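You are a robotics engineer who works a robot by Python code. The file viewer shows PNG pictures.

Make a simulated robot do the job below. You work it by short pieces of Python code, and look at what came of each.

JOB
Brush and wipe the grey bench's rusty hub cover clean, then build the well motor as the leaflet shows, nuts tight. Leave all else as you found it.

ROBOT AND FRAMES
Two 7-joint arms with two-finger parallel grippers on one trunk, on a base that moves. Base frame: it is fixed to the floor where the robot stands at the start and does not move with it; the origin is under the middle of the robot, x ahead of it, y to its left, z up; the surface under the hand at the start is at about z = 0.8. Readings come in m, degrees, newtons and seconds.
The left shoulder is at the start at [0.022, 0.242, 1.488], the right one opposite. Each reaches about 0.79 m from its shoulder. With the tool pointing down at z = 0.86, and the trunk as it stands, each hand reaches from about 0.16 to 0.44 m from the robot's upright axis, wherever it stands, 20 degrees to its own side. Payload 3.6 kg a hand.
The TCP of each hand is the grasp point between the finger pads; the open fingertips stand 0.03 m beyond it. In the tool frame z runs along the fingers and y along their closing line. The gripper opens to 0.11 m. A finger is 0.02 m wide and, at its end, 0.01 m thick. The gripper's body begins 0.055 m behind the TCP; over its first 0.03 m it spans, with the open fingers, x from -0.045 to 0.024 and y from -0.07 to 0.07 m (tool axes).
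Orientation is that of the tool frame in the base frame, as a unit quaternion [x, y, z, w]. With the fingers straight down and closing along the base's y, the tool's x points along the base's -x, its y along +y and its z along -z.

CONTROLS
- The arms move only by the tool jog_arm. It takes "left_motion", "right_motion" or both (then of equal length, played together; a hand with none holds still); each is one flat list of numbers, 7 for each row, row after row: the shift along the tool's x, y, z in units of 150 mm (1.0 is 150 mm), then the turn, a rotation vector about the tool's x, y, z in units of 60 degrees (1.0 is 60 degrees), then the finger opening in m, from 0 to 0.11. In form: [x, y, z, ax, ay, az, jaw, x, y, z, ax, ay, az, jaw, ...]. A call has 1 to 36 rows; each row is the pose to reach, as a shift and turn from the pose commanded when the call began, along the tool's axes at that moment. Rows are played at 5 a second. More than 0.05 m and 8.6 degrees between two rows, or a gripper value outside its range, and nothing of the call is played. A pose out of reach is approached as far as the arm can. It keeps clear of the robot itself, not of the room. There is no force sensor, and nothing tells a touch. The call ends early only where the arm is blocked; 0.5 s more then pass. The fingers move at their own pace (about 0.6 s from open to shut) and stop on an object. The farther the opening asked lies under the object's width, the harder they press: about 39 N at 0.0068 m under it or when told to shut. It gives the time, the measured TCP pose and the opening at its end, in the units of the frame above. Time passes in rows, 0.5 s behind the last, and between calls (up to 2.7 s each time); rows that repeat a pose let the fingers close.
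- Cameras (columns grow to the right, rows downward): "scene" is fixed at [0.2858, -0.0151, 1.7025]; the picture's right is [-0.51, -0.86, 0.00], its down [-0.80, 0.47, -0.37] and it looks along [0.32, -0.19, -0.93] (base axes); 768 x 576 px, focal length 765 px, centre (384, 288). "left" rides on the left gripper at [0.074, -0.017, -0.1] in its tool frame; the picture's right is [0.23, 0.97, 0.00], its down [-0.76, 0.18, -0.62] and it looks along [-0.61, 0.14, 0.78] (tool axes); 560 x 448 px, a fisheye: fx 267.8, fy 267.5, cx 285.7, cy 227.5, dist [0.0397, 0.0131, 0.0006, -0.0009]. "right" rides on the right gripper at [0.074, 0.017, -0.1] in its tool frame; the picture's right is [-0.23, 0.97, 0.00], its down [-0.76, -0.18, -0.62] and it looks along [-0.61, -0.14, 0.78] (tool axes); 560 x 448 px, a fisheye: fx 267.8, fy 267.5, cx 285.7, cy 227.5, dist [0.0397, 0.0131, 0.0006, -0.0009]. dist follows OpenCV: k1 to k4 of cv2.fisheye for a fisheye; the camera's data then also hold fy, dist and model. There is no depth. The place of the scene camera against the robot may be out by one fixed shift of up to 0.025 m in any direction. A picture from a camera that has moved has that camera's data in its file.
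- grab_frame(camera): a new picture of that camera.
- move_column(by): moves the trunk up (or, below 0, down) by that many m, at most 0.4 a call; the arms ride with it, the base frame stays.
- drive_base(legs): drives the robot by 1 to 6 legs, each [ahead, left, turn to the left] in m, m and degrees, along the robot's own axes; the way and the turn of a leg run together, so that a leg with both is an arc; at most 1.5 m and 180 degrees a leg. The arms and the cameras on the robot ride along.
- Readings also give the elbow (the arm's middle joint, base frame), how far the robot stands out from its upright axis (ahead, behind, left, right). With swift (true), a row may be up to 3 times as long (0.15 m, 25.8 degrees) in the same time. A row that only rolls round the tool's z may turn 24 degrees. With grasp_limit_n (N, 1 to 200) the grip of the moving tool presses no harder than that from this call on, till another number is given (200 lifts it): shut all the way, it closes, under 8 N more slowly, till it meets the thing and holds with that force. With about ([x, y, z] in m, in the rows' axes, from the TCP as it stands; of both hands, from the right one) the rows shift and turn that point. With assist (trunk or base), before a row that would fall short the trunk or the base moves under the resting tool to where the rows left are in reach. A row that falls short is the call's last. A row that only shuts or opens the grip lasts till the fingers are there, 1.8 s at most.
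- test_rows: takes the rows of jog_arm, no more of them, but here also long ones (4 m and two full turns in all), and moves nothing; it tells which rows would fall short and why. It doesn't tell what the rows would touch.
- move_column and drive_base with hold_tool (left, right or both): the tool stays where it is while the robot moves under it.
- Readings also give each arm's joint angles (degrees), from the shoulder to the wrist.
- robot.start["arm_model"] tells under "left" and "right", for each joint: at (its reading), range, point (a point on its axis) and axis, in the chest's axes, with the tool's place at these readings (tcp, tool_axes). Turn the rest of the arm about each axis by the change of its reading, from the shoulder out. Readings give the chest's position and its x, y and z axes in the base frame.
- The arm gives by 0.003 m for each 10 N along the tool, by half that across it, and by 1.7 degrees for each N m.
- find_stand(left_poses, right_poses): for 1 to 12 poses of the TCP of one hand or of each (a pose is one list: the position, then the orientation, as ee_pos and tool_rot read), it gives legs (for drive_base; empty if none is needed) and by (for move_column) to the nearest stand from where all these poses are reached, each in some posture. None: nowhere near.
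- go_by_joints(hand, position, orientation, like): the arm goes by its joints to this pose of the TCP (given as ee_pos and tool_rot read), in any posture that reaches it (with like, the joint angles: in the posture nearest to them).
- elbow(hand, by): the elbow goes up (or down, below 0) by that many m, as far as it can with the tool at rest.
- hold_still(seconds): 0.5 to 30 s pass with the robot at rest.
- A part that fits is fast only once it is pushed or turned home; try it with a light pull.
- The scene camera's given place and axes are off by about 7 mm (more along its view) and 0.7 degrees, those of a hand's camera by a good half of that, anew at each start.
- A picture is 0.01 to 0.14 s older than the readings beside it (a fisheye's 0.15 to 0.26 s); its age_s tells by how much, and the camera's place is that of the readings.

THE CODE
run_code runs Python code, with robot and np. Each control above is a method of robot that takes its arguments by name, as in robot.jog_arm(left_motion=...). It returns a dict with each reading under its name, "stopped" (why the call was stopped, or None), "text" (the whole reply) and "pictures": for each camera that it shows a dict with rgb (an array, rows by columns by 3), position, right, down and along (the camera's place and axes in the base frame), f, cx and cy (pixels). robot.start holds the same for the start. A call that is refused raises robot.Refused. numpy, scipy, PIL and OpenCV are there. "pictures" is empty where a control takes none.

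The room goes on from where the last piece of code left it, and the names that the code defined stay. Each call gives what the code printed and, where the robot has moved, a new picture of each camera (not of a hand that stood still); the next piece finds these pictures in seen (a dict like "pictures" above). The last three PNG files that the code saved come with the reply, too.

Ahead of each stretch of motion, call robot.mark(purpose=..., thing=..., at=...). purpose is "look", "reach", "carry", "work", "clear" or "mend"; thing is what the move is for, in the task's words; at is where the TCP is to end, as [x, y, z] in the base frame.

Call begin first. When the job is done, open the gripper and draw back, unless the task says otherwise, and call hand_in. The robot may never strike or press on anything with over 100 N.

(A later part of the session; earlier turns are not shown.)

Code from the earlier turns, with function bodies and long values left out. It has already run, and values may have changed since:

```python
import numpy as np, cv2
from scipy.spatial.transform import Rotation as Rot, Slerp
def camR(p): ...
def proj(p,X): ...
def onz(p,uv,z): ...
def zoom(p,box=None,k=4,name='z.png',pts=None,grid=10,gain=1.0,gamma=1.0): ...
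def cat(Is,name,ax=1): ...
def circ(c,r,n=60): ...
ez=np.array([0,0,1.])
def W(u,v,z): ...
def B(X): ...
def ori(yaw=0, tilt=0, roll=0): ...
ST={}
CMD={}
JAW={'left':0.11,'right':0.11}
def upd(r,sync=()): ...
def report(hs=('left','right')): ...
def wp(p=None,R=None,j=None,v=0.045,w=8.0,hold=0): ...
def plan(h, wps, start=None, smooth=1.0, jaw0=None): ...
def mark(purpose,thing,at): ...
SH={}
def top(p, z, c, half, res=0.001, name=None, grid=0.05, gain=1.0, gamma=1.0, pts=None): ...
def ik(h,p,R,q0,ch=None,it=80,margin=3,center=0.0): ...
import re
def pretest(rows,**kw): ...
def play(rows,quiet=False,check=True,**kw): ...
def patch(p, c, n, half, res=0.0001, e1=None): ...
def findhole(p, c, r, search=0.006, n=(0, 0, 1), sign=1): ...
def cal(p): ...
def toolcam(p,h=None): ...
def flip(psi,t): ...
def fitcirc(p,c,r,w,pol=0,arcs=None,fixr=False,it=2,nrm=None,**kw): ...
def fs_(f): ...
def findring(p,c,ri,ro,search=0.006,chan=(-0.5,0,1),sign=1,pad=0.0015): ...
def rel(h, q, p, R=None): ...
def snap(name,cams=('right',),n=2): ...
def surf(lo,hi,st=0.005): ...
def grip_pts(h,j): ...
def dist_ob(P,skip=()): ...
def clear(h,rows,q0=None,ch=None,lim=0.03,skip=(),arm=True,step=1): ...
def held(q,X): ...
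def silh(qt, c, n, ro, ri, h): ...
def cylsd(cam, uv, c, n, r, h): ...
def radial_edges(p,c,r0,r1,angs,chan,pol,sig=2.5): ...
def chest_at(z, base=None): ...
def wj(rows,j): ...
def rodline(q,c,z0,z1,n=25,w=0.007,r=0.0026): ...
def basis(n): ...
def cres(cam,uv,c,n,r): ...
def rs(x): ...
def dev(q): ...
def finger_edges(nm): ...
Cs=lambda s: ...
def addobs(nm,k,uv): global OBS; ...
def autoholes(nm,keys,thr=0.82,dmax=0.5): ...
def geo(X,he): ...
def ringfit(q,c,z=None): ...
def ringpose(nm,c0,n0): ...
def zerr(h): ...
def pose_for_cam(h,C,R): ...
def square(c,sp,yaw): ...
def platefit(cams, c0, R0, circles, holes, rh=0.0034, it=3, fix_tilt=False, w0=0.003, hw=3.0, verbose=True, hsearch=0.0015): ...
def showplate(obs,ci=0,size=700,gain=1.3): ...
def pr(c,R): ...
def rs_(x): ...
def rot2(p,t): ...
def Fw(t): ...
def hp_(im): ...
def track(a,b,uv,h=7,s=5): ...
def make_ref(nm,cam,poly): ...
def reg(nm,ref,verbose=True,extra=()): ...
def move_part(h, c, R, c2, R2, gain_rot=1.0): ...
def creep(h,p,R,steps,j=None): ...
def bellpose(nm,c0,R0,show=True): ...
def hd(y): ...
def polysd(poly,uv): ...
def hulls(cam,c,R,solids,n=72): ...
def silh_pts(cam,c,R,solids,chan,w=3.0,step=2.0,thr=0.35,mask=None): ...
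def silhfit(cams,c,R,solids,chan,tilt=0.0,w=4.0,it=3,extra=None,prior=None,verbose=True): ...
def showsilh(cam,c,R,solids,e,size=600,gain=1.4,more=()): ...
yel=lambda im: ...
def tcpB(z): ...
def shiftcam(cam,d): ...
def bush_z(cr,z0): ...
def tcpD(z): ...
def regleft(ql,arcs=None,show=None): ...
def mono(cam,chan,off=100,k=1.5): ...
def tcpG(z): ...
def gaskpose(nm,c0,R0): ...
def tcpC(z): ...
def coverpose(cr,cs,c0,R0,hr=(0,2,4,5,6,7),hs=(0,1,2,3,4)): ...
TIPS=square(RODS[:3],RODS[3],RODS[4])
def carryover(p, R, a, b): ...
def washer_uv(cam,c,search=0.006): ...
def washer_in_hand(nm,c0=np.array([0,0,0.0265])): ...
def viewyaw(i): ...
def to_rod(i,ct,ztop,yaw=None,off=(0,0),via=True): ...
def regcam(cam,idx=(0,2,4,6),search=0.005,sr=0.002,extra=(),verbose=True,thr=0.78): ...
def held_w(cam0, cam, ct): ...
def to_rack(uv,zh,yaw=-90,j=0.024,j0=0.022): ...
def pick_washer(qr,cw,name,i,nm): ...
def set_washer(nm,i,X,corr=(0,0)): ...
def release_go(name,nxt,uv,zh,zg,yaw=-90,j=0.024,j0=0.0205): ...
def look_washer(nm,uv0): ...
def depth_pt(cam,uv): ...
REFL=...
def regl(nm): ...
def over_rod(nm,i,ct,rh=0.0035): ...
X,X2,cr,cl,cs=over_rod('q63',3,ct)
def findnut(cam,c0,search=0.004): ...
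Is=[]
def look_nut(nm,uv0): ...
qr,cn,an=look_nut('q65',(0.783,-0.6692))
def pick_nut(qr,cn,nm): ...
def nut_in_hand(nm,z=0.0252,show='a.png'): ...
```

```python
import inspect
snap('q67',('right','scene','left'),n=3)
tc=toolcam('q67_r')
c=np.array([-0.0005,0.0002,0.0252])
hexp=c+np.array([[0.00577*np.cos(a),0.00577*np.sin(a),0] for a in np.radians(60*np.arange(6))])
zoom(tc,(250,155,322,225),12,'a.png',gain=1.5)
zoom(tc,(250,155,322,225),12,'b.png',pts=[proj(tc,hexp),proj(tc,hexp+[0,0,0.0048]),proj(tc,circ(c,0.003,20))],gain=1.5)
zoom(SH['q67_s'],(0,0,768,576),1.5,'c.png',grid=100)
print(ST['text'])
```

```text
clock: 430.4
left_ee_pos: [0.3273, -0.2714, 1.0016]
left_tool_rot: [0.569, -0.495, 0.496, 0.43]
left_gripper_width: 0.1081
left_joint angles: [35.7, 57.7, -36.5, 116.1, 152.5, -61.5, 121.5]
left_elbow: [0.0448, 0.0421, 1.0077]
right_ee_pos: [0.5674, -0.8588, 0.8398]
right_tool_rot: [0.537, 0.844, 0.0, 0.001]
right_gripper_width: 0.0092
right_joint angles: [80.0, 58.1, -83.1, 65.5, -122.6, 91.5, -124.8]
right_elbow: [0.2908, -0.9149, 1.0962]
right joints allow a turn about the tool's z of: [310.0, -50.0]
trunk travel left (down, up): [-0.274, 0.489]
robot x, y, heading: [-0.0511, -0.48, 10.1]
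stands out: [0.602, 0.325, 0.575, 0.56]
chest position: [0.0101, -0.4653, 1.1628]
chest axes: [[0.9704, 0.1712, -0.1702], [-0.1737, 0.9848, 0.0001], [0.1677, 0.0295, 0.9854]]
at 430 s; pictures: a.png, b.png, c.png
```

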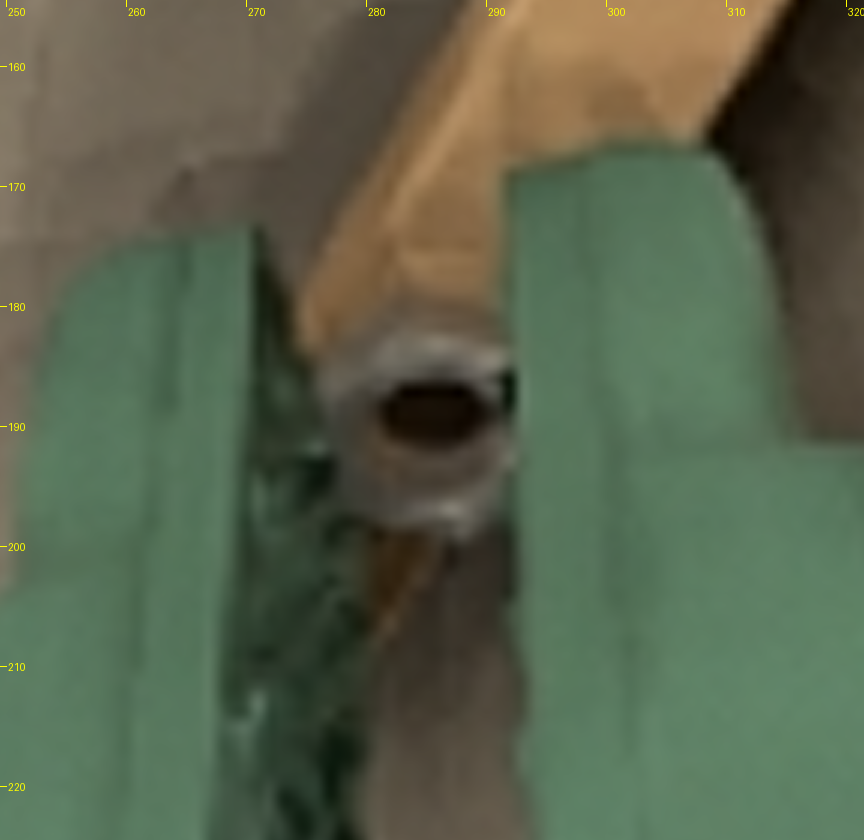

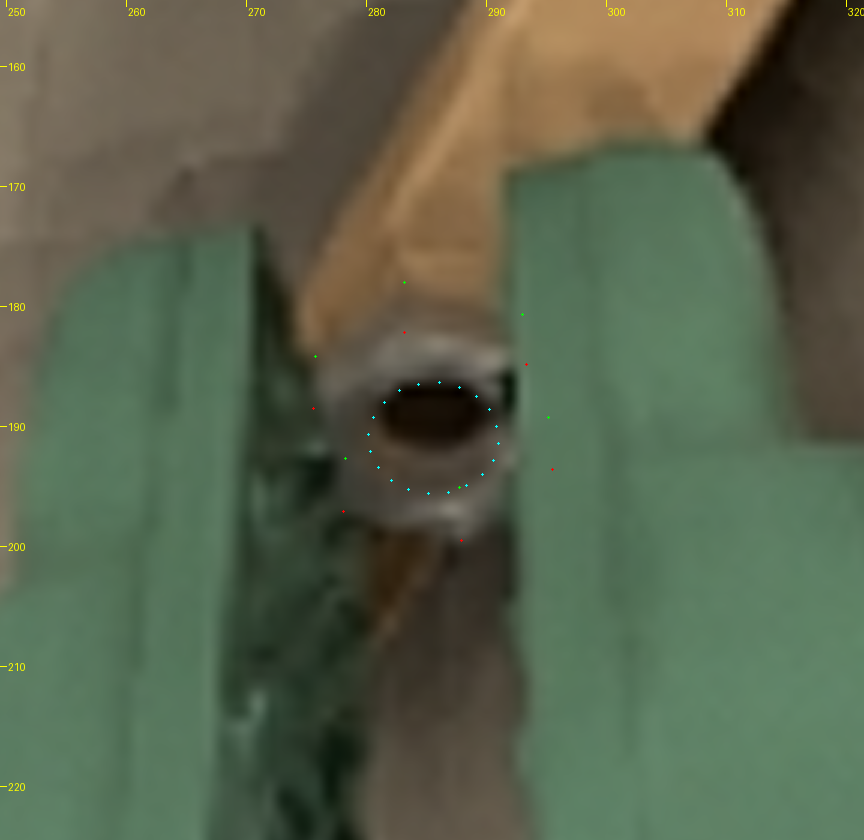

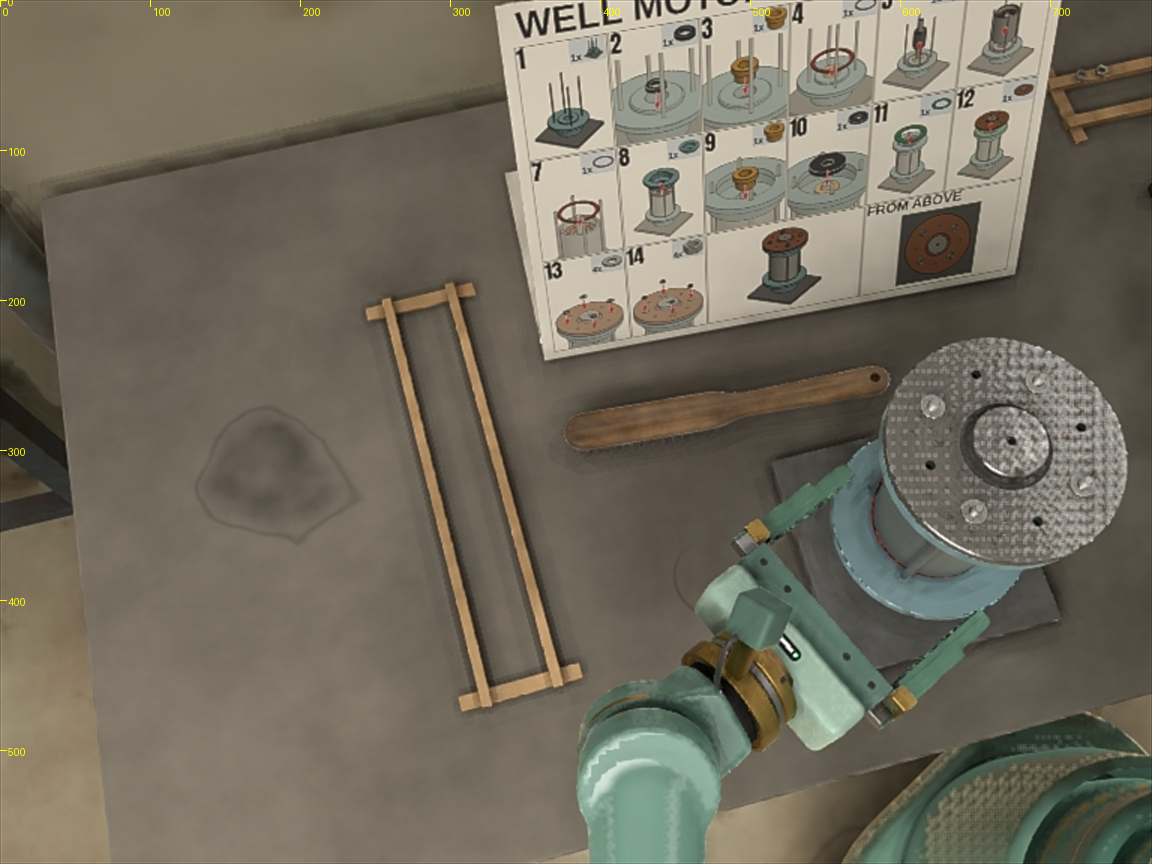

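```python
ctN=np.array([-0.0005,0.0002,0.0252])
def carry_nut(i,ct,yaw=40,ztop=1.0392):
    pc,R=CMD['right']; rows=[(pc+[0,0,dz],R,0.0) for dz in (0.003,0.012)]
    keep=CMD['right']; CMD['right']=(pc+[0,0,0.012],R)
    y0=yawof(R); R2=ori(yaw); t=np.r_[TIPS[i][:2],ztop]-R2.apply(ct); b=B(t); Ry=lambda s: ori(y0+(yaw-y0)*s)
    rows+=plan('right',[wp(pc+W(-0.008,0,0.04),Ry(0.03),v=0.028),wp(W(0.665,min(-0.58,B(pc)[1]+0.04),0.985),Ry(0.35)),wp(W(b[0]+0.045,b[1]-0.10,1.095),Ry(0.8)),wp(t+W(0.006,-0.012,0.018),R2,v=0.035),wp(t+[0,0,0.009],v=0.014),wp(t+[0,0,0.002],v=0.007),wp(t,v=0.002,hold=2)])
    CMD['right']=keep; return rows
def yawof(R):
    best=min(np.arange(-180,180,0.1),key=lambda y:(ori(y).inv()*R).magnitude()); return float(best)
def yawof(R):
    x=R.apply([1,0,0]); x0=ori(0).apply([1,0,0]); return float((np.degrees(np.arctan2(x[1],x[0])-np.arctan2(x0[1],x0[0]))+180)%360-180)
print(yawof(CMD['right'][1]), yawof(ori(40)))
rows=carry_nut(2,ctN); print(len(rows))
print(clear('right',wj(rows[2:],0.012),lim=0.02))
r=pretest({'right':rows}); print(r if not isinstance(r,dict) else r.get('text'))
q=np.array(ST['right_joint angles'],float)
for p_,R_,j_ in rows:
    out=ik('right',p_,R_,q); q=out[0] if isinstance(out,tuple) else out
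print(q, out)
```

```text
-49.0 39.99999999999994
23
rows 21 ikerr 0.0001 q [ 109.    0.  -82.   94. -121.  120. -140.] elbow [ 0.53 -0.49  1.21] [(4.3, 'fing', 'rod2', 19), (6.5, 'fing', 'shaft', 19), (12.4, 'fing', 'stator', 19)]
[ 109.2115    0.4833  -82.4286   93.6751 -120.7287  119.6411 -140.2745]
(True, 'every row is in reach')
[ 109.2127    0.4835  -82.4299   93.6751 -120.7265  119.6391 -140.2736] (array([ 109.2127,    0.4835,  -82.4299,   93.6751, -120.7265,  119.6391, -140.2736]), np.float64(3.883638863303459e-10))
at 430 s; pictures: scene
```

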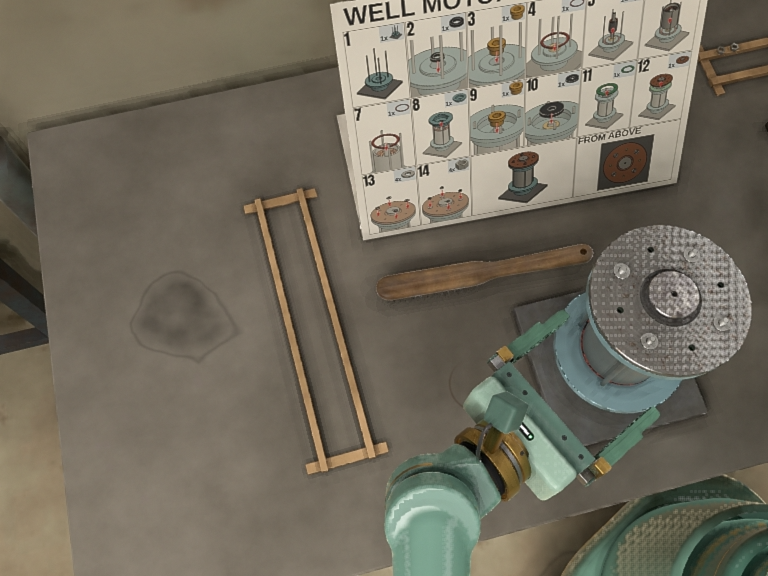

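```python
rows=carry_nut(2,ctN,yaw=50); print(len(rows))
mark('carry','first nut',TIPS[2]+[0,0,0.028])
play({'right':rows})
def nut_over(nm,i,ct):
    snap(nm,('left','right','scene')); qr=cal(nm+'_r'); cr=regcam(qr); cl=reg(nm+'_l',REFL); cs=cal(nm+'_s')
    X=held_w(qr,cr,ct); print('nut top - tip',(B(X-TIPS[i])*1000).round(2),'dev',dev(qr).round(2))
    Is=[]
    for c_,k in ((cr,9),(cl,8)):
        uv=proj(c_,X); h=300/k; Is.append(zoom(c_,(uv[0]-h,uv[1]-h,uv[0]+h,uv[1]+h),k,None,pts=[proj(c_,circ(X,0.003,16)),proj(c_,circ(TIPS[i],0.0024,8)),proj(c_,circ(np.r_[TIPS[i][:2],1.0233],0.008,24))],grid=10,gain=1.3))
    cat(Is,'a.png'); return X,cr,cl,cs
X,cr,cl,cs=nut_over('q68',2,ctN)
print(ST['right_joint angles'],ST["right joints allow a turn about the tool's z of"],ST['right_gripper_width'])
```

```text
24
right B [ 0.407  -0.2326  1.0629] err mm [ 0.6  1.8 -1.5] deg [-0.1  -0.06 -0.28] jaw 0.0092 J [110.1, 0.4, -83.2, 93.5, -119.3, 118.5, -149.6] elb [ 0.526 -0.498  1.218]
t 435.3 stopped None base [-0.0511, -0.48, 10.1] chest [0.0109, -0.4657, 1.1617] [-0.274, 0.489]
regcam [0, 4, 6] shift [ 0.85 -1.95  1.56] [-0.01  0.01  0.09] res [ 0.26  0.04 -0.05  0.03 -0.07 -0.08]
reg q68_l n 163 near 30 shift [ 0.06  0.1  -0.41] [-0.    0.02  0.02] mad 0.03 near res [-0.04 -0.04]
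nut top - tip [ 1.18 -0.02  8.05] dev [ 0.48  1.89 -0.6 ]
[110.1, 0.4, -83.2, 93.5, -119.3, 118.5, -149.6] [340.0, -20.0] 0.0092
at 435 s; pictures: scene, right, a.png
```

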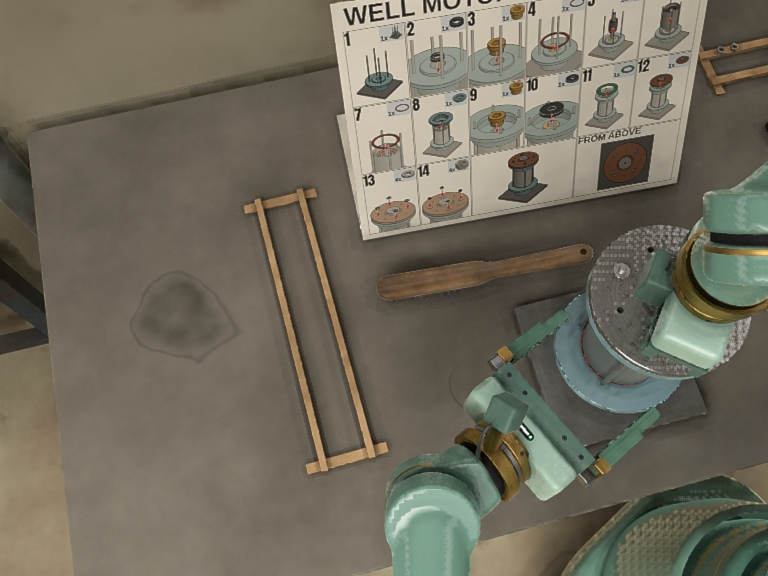

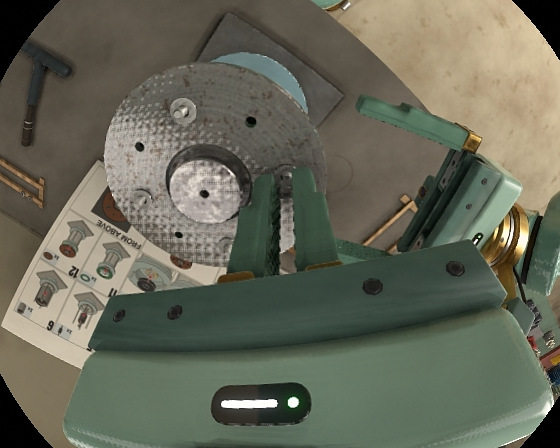

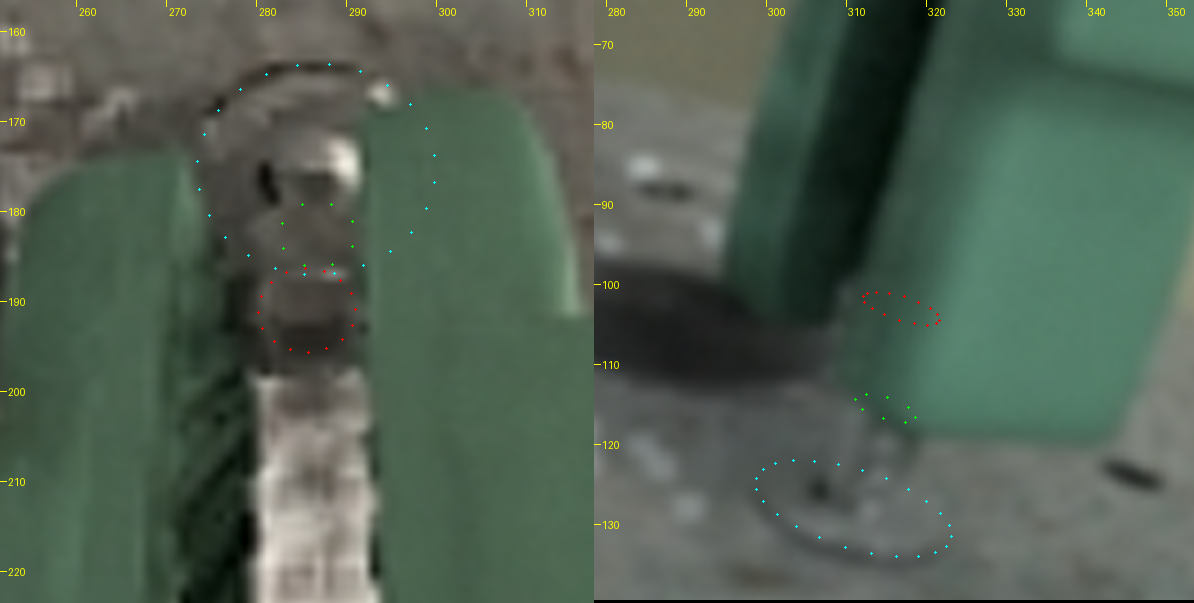

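```python
def fingpts(t,R,w):
    P=[[x,s*y,0.03] for s in (1,-1) for y in (w/2,w/2+0.010) for x in (-0.01,0.01)]
    return t+R.apply(P)
def regtool(qr,cr):
    t=held_w(qr,cr,np.zeros(3)); Rm=camR(cr).T@camR(qr)@qr['tool'][1].as_matrix(); return t,Rot.from_matrix(Rm)
p,R=CMD['right']; d=np.r_[-(X-TIPS[2])[:2]*0.85,-0.003]
play({'right':[(p+d*[a,a,b],R,0.0) for a,b in ((0.7,0.3),(1,0.7),(1,1),(1,1))]})
X,cr,cl,cs=nut_over('q69',2,ctN)
t,Rr=regtool(cal('q69_r'),cr)
zoom(cl,(285,85,355,140),12,'b.png',pts=[proj(cl,fingpts(t,Rr,0.0098)),proj(cl,circ(TIPS[2],0.0024,8))],gain=1.5)
```

```text
right B [ 0.4059 -0.2342  1.0602] err mm [ 0.4  0.2 -1.2] deg [-0.1  -0.06 -0.28] jaw 0.0092 J [109.7, 0.4, -83.3, 93.8, -119.4, 118.2, -149.2] elb [ 0.525 -0.492  1.213]
t 436.4 stopped None base [-0.0511, -0.48, 10.1] chest [0.011, -0.4657, 1.1617] [-0.274, 0.489]
regcam [0, 4, 6] shift [0.05 0.38 1.75] [0.02 0.   0.15] res [ 0.36  0.07 -0.07  0.03 -0.05 -0.12]
reg q69_l n 164 near 30 shift [-0.04  0.11 -0.27] [0.01 0.01 0.02] mad 0.03 near res [ 0.01 -0.01]
nut top - tip [-0.14  0.44  4.09] dev [ 0.98 -0.1  -1.78]
at 436 s; pictures: scene, right, a.png, b.png
```

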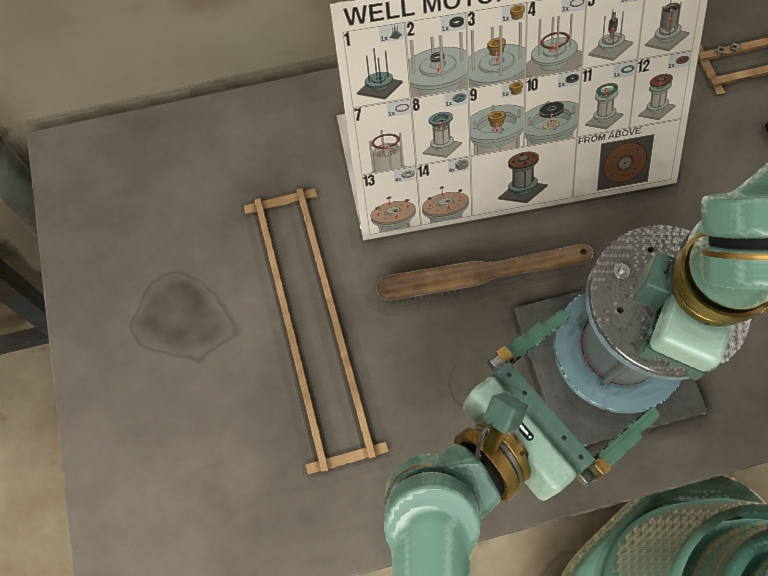

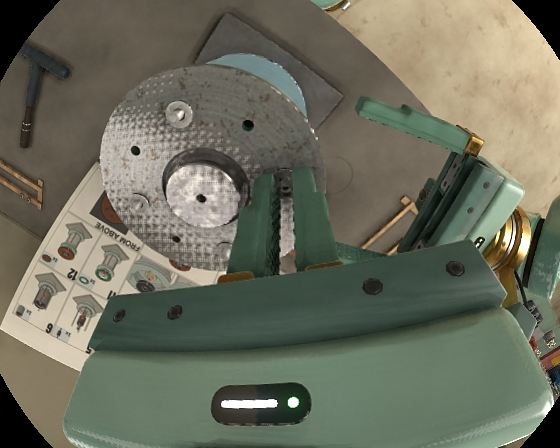

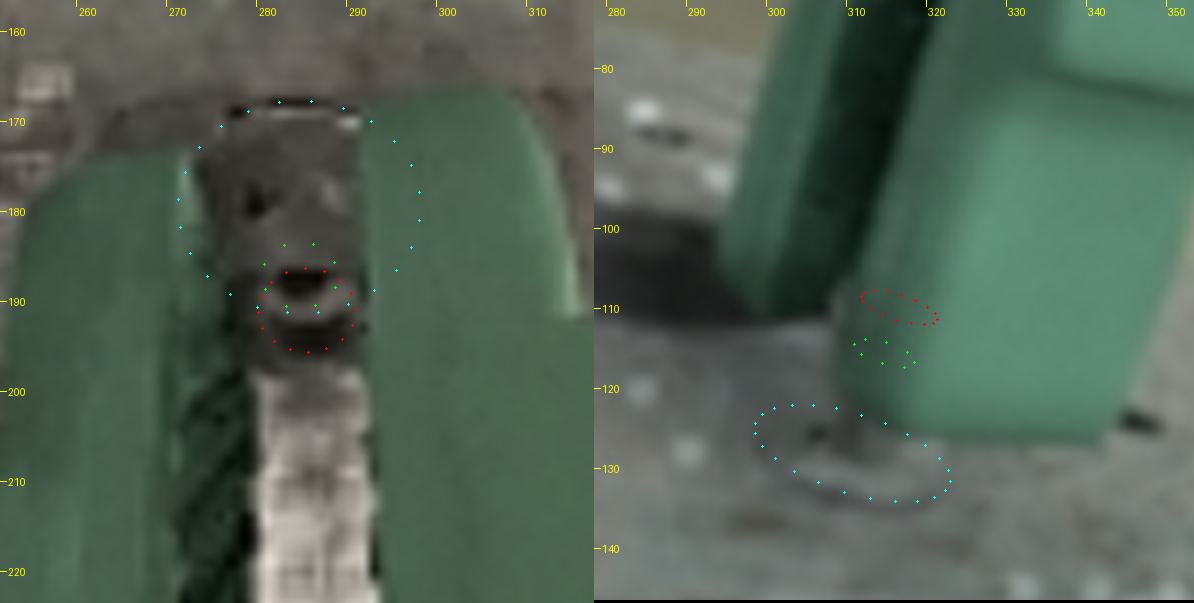

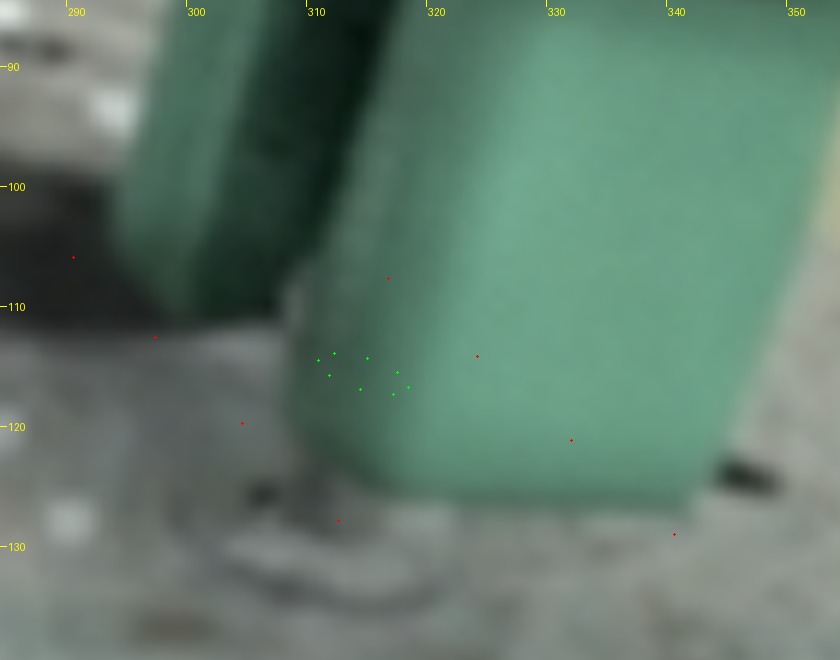

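```python
def screw(rows,quiet=False,**kw):
    p0,R0=CMD['right']; flat=[]
    for p_,a,j in rows: flat+=[float(x) for x in R0.inv().apply(np.asarray(p_)-p0)/0.15]+[0.0,0.0,float(a)/60,float(j)]
    r=robot.jog_arm(right_motion=flat,**kw); upd(r)
    CMD['right']=(np.array(rows[-1][0],float),R0*Rot.from_rotvec([0,0,np.radians(rows[-1][1])])); JAW['right']=rows[-1][2]
    if not quiet or r['stopped']: report(('right',))
    ex=[l for l in r['text'].split('\n') if not re.match(r'(clock|left_|right_|trunk tr|robot x|stands out|chest|left joints|right joints)',l) and l.strip()]
    if ex: print(ex)
    return r
def ramp(total,vmax=22,acc=8):
    # cumulative angles with an eased start and end
    s=np.sign(total); T=abs(total); n=2
    while True:
        v=np.array([min(vmax,acc*(k+1),acc*(n-k)) for k in range(n)],float)
        if v.sum()>=T: break
        n+=1
    return s*np.cumsum(v*T/v.sum())
def stroke_rows(A,z0,z1,total,ct,j=0.0,a0=0.0,vmax=22,acc=8):
    R0=CMD['right'][1]; out=[]
    for a in ramp(total,vmax,acc):
        Ra=R0*Rot.from_rotvec([0,0,np.radians(a0+a)]); o=Ra.apply([ct[0],ct[1],0])
        out.append((np.r_[A[0]-o[0],A[1]-o[1],z0+(z1-z0)*a/total],a0+a,j))
    return out
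p,R=CMD['right']; A=(p+R.apply(ctN))[:2]-0.6*(X-TIPS[2])[:2]; o=R.apply([ctN[0],ctN[1],0]); z0=p[2]-0.0013
pA=np.r_[A-o[:2],z0]
rows=[((p+pA)/2,0,0.0),(pA,0,0.0)]+stroke_rows(A,z0,z0-0.001,307,ctN,vmax=18,acc=5)
rows+=[rows[-1]]
print(len(rows),[round(r[1]) for r in rows])
mark('work','first nut',TIPS[2]+[0,0,0.027])
screw(rows,swift=True)
X,cr,cl,cs=nut_over('q70',2,ctN); t,Rr=regtool(cal('q70_r'),cr); print('tcp',B(t),'cmd',B(CMD['right'][0]))
zoom(cl,(285,90,355,145),12,'b.png',gain=1.6)
```

```text
23 [0, 0, 5, 15, 30, 47, 65, 83, 100, 118, 136, 153, 171, 189, 207, 224, 242, 260, 277, 292, 302, 307, 307]
right B [ 0.4068 -0.233   1.0586] err mm [ 0.8  1.6 -0.5] deg [-0.16 -0.04  0.08] jaw 0.0092 J [99.3, -1.7, -72.7, 93.8, -141.0, 137.1, 146.8] elb [ 0.524 -0.48   1.163]
t 441.5 stopped None base [-0.0511, -0.48, 10.1] chest [0.0115, -0.4667, 1.1605] [-0.274, 0.489]
regcam [0, 2, 4, 6] shift [-0.23  0.28  1.79] [-0.07  0.1   0.21] res [ 0.05 -0.02  0.19 -0.07 -0.    0.22 -0.28 -0.07]
reg q70_l n 163 near 31 shift [ 0.06  0.13 -0.31] [0.01 0.03 0.04] mad 0.03 near res [-0.02  0.  ]
nut top - tip [-0.45  0.12  2.64] dev [ 1.23  0.34 -0.85]
tcp [ 0.4066 -0.2341  1.0599] cmd [ 0.406  -0.2346  1.0591]
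at 441 s; pictures: scene, right, a.png, b.png
```

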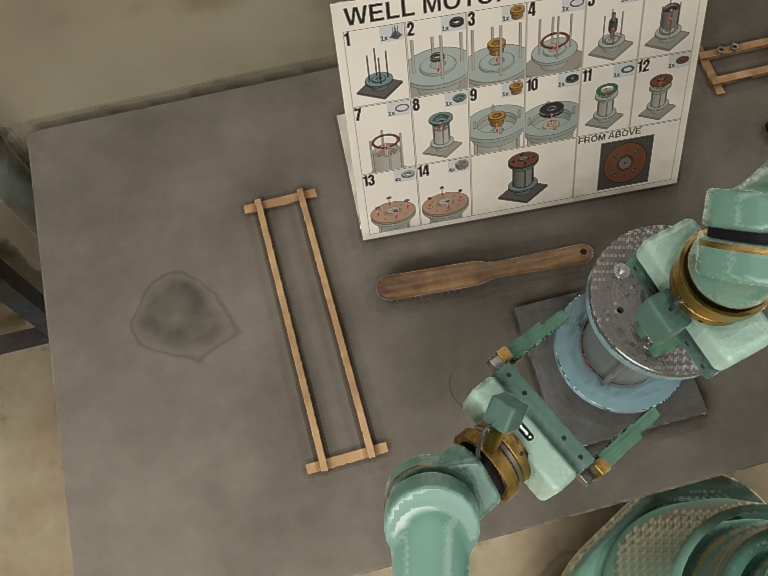

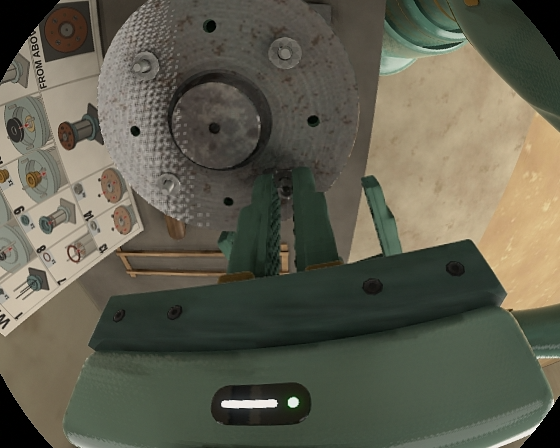

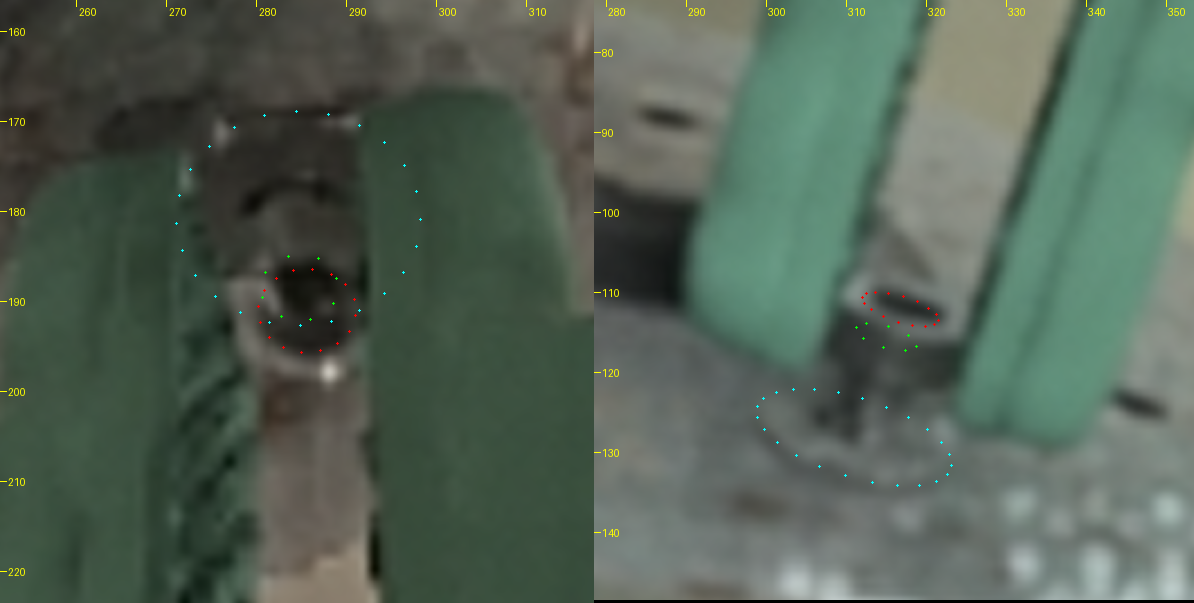

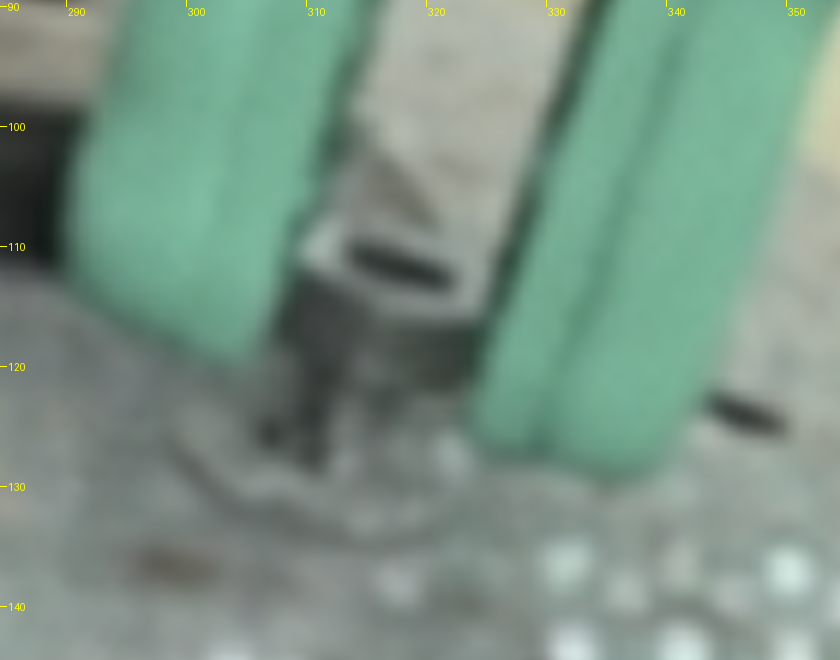

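```python
def nutz(nm,i,ct=None,show=True):
    snap(nm,('left','right')); qr=cal(nm+'_r'); cr=regcam(qr,verbose=False); cl=reg(nm+'_l',REFL,verbose=False); t,Rr=regtool(qr,cr)
    print(nm,'tcp-tip',(B(t-TIPS[i])*1000).round(2),'tcp-cmd',(B(t-CMD['right'][0])*1000).round(2),'tips z',round(t[2]-0.03,4))
    if show:
        X=np.r_[TIPS[i][:2],1.030]; Is=[]
        for c_,k in ((cr,10),(cl,12)):
            uv=proj(c_,X); h=300/k; Is.append(zoom(c_,(uv[0]-h,uv[1]-h,uv[0]+h,uv[1]+h),k,None,pts=[proj(c_,circ(TIPS[i],0.0024,8))],grid=10,gain=1.6))
        cat(Is,'a.png')
    return t,Rr,cr,cl
p,R=CMD['right']
screw([(p+[0,0,dz],0,0.0) for dz in (0.0015,0.003,0.003)])
t,Rr,cr,cl=nutz('q71',2)
```

```text
right B [ 0.4068 -0.2327  1.0619] err mm [ 0.8  1.9 -0.2] deg [-0.2   0.12  0.08] jaw 0.0092 J [99.7, -1.8, -72.6, 93.6, -140.8, 137.3, 146.6] elb [ 0.525 -0.482  1.166]
t 442.4 stopped None base [-0.0511, -0.48, 10.1] chest [0.0115, -0.4669, 1.1605] [-0.274, 0.489]
q71 tcp-tip [-0.5  -0.74 29.7 ] tcp-cmd [ 0.11 -0.05 -0.31] tips z 1.0318
at 442 s; pictures: scene, a.png
```

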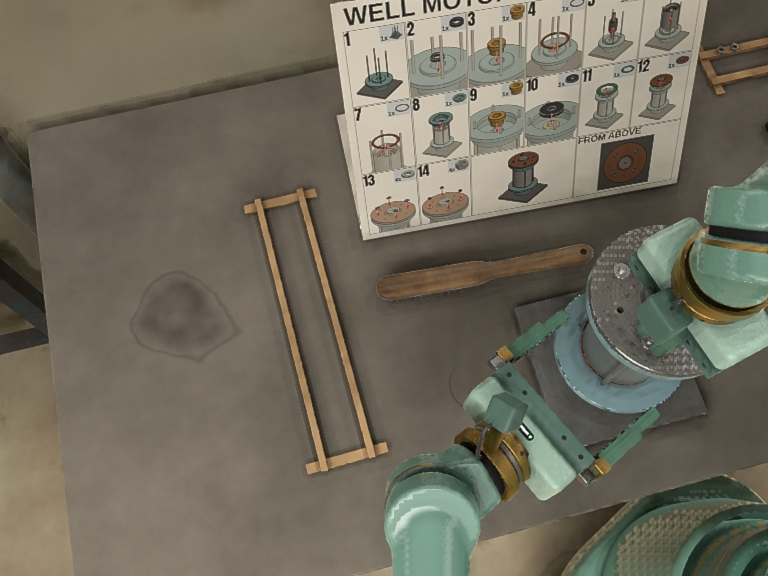

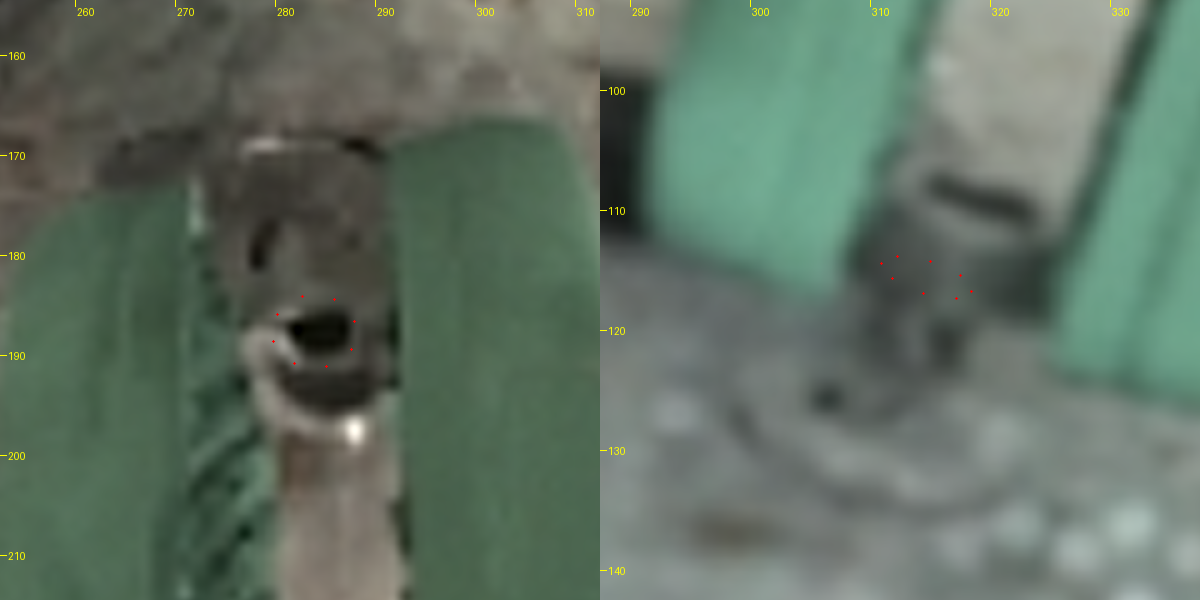

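```python
p,R=CMD['right']
mark('work','first nut',TIPS[2]+[0,0,0.025])
screw([(p+[0,0,-dz],0,0.0) for dz in (0.002,0.004,0.0055,0.006,0.006)])
t,Rr,cr,cl=nutz('q72',2)
```

```text
right B [ 0.4064 -0.2338  1.058 ] err mm [0.4 0.7 1.9] deg [-0.06 -0.1   0.08] jaw 0.0092 J [99.2, -1.7, -72.8, 93.9, -141.1, 136.8, 146.9] elb [ 0.529 -0.486  1.163]
t 443.5 stopped None base [-0.0511, -0.48, 10.1] chest [0.0116, -0.4669, 1.1605] [-0.274, 0.489]
q72 tcp-tip [ 0.16 -0.14 26.25] tcp-cmd [0.77 0.54 2.23] tips z 1.0283
at 444 s; pictures: scene, right, a.png
```

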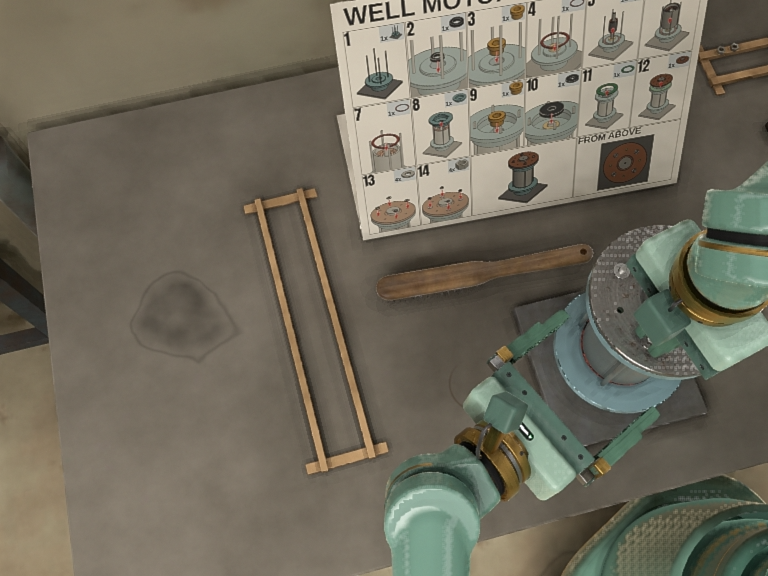

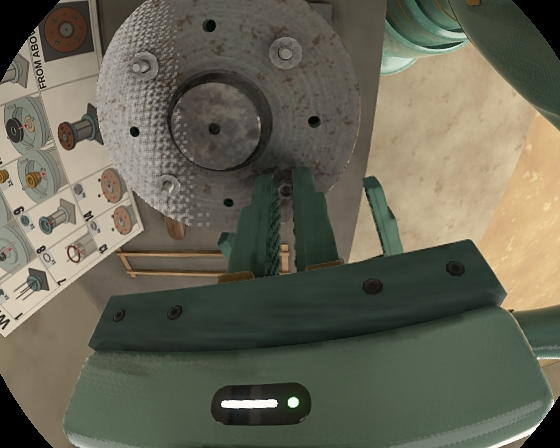

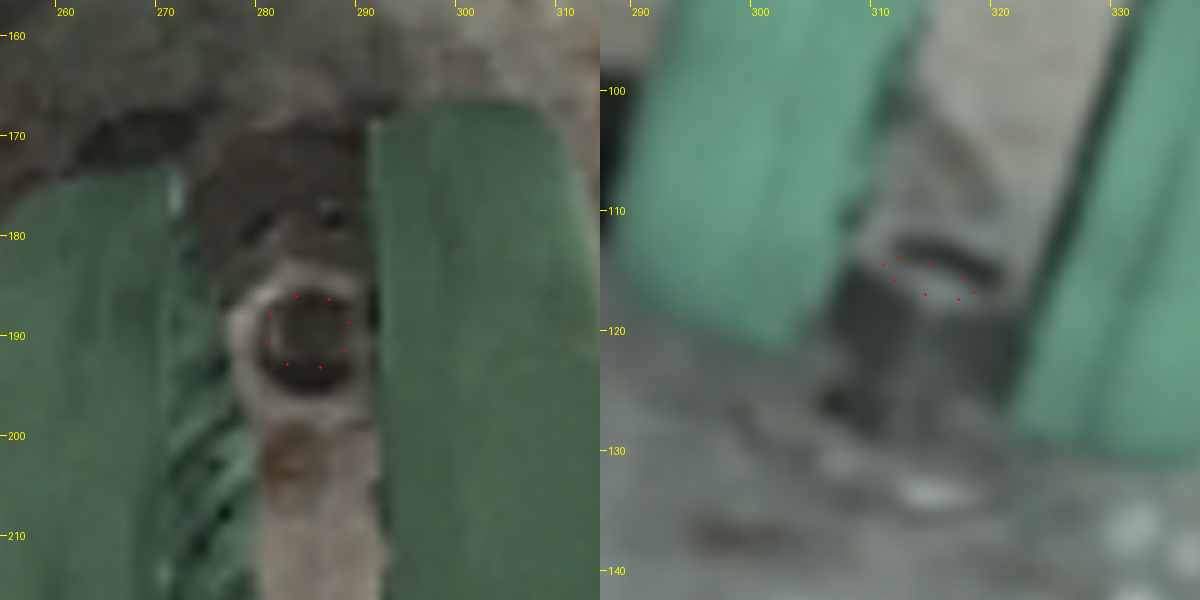

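```python
def cycle_rows(A,zrel,zg,z0,z1,back=300,fwd=300,jo=0.017):
    # unload, open, wind back, shut, turn forward
    p,R=CMD['right']; P=lambda z: np.r_[A[:2],z]; rows=[]
    if zrel is not None: rows.append((np.r_[p[:2],zrel],0,0.0)); p=rows[-1][0]
    rows.append((p,0,jo))
    rb=ramp(-back,24,10)
    for k,a in enumerate(rb): s=min(1,(k+1)/4); rows.append((p+(P(zg)-p)*s,a,jo))
    rows.append((P(zg),-back,0.0))
    rf=ramp(fwd,22,8)
    for k,a in enumerate(rf): s=min(1,(k+1)/2); rows.append((P(zg+(z0-zg)*s+(z1-z0)*a/fwd),-back+a,0.0))
    return rows
AX={2:TIPS[2]-W(0.0006,0.00025,0)}
rows=cycle_rows(AX[2],1.0575,1.0583,1.0566,1.0556); rows+=[rows[-1]]; print(len(rows))
screw(rows,swift=True)
t,Rr,cr,cl=nutz('q73',2)
```

```text
34
right B [ 0.4062 -0.2329  1.0569] err mm [0.2 1.3 1.3] deg [-0.02 -0.26 -0.4 ] jaw 0.0092 J [99.5, -1.6, -73.4, 93.9, -140.2, 135.7, 148.1] elb [ 0.524 -0.483  1.164]
t 451.1 stopped None base [-0.0511, -0.48, 10.1] chest [0.0108, -0.4648, 1.1609] [-0.274, 0.489]
q73 tcp-tip [-0.02  0.47 25.54] tcp-cmd [0.58 0.72 2.03] tips z 1.0276
at 451 s; pictures: scene, a.png
```

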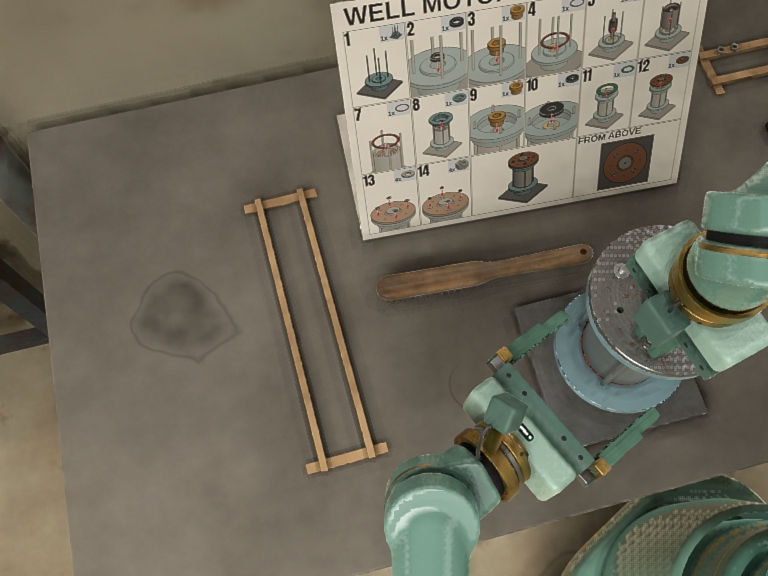

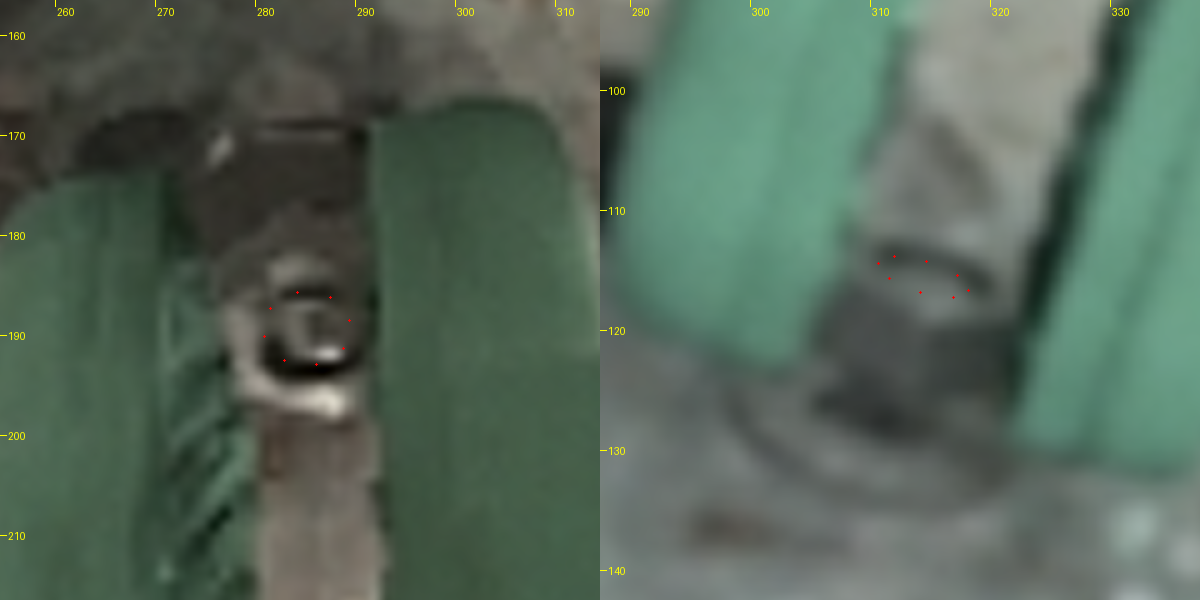

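```python
AX[2]=AX[2]-W(0,0.0002,0)
for k in range(3):
    rows=cycle_rows(AX[2],None,1.0552,1.0552,1.0544)
    if k==2: rows+=[rows[-1]]
    screw(rows,swift=True)
t,Rr,cr,cl=nutz('q74',2)
```

```text
right B [ 0.4069 -0.2336  1.0545] err mm [0.9 0.8 0.1] deg [ 0.14 -0.22 -0.24] jaw 0.0092 J [100.4, -1.3, -74.5, 94.3, -138.0, 133.6, 149.7] elb [ 0.528 -0.486  1.168]
t 458.5 stopped None base [-0.0511, -0.48, 10.1] chest [0.0105, -0.4647, 1.161] [-0.274, 0.489]
right B [ 0.4071 -0.2333  1.0544] err mm [1.1 1.  0. ] deg [-0.2   0.12 -0.32] jaw 0.0092 J [100.3, -1.2, -74.5, 94.0, -137.6, 133.4, 149.5] elb [ 0.529 -0.485  1.166]
t 466.0 stopped None base [-0.0511, -0.48, 10.1] chest [0.0101, -0.4646, 1.1614] [-0.274, 0.489]
right B [ 0.407  -0.233   1.0545] err mm [1.  1.3 0.1] deg [ 0.1  -0.06 -0.08] jaw 0.0092 J [100.5, -1.2, -74.8, 94.2, -137.2, 132.7, 149.8] elb [ 0.527 -0.485  1.172]
t 473.5 stopped None base [-0.0511, -0.48, 10.1] chest [0.0109, -0.4657, 1.1608] [-0.274, 0.489]
q74 tcp-tip [-0.    0.45 22.89] tcp-cmd [0.6  0.9  0.57] tips z 1.025
at 474 s; pictures: scene, a.png
```

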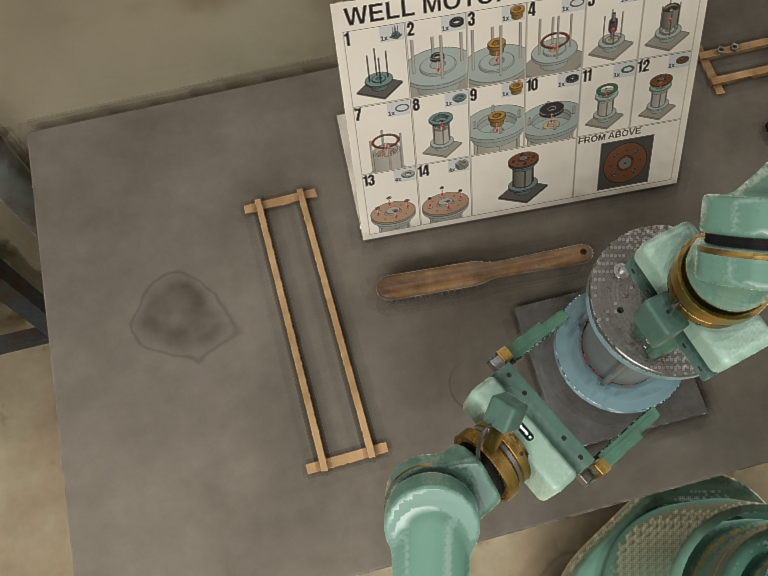

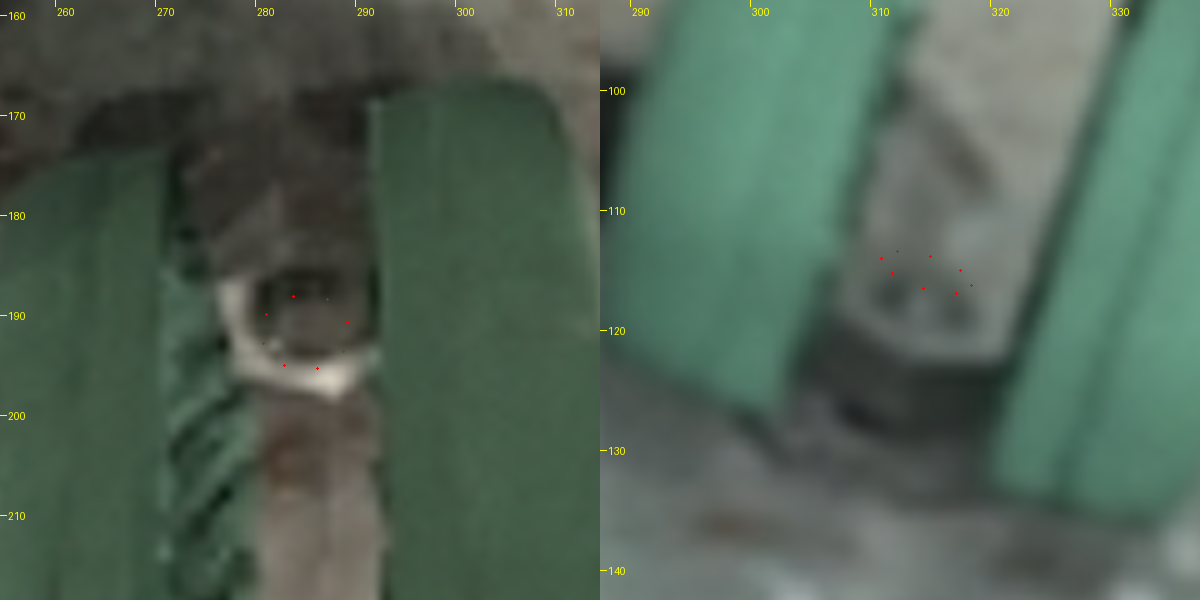

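```python
def hexpts(i,z,yaw):
    R=ori(yaw); return np.r_[TIPS[i][:2],z]+R.apply([[0.00577*np.cos(a),0.00577*np.sin(a),0] for a in np.radians(60*np.arange(6))])
Is=[]
for nm,z in (('q72',1.0331),('q73',1.0323),('q74',1.0298)):
    cl_=reg(nm+'_l',REFL,verbose=False)
    Is.append(zoom(cl_,(298,105,330,140),14,None,pts=[proj(cl_,hexpts(2,z,-257)),proj(cl_,hexpts(2,z-0.0048,-257)),proj(cl_,circ(np.r_[TIPS[2][:2],1.0233],0.008,24))],grid=5,gain=1.9))
cat(Is,'a.png')
print(proj(cl_,np.array([np.r_[TIPS[2][:2],1.03],np.r_[TIPS[2][:2],1.029]])))
```

```text
[[313.7862 118.1637]
 [313.3364 119.5819]]
at 474 s; pictures: a.png
```

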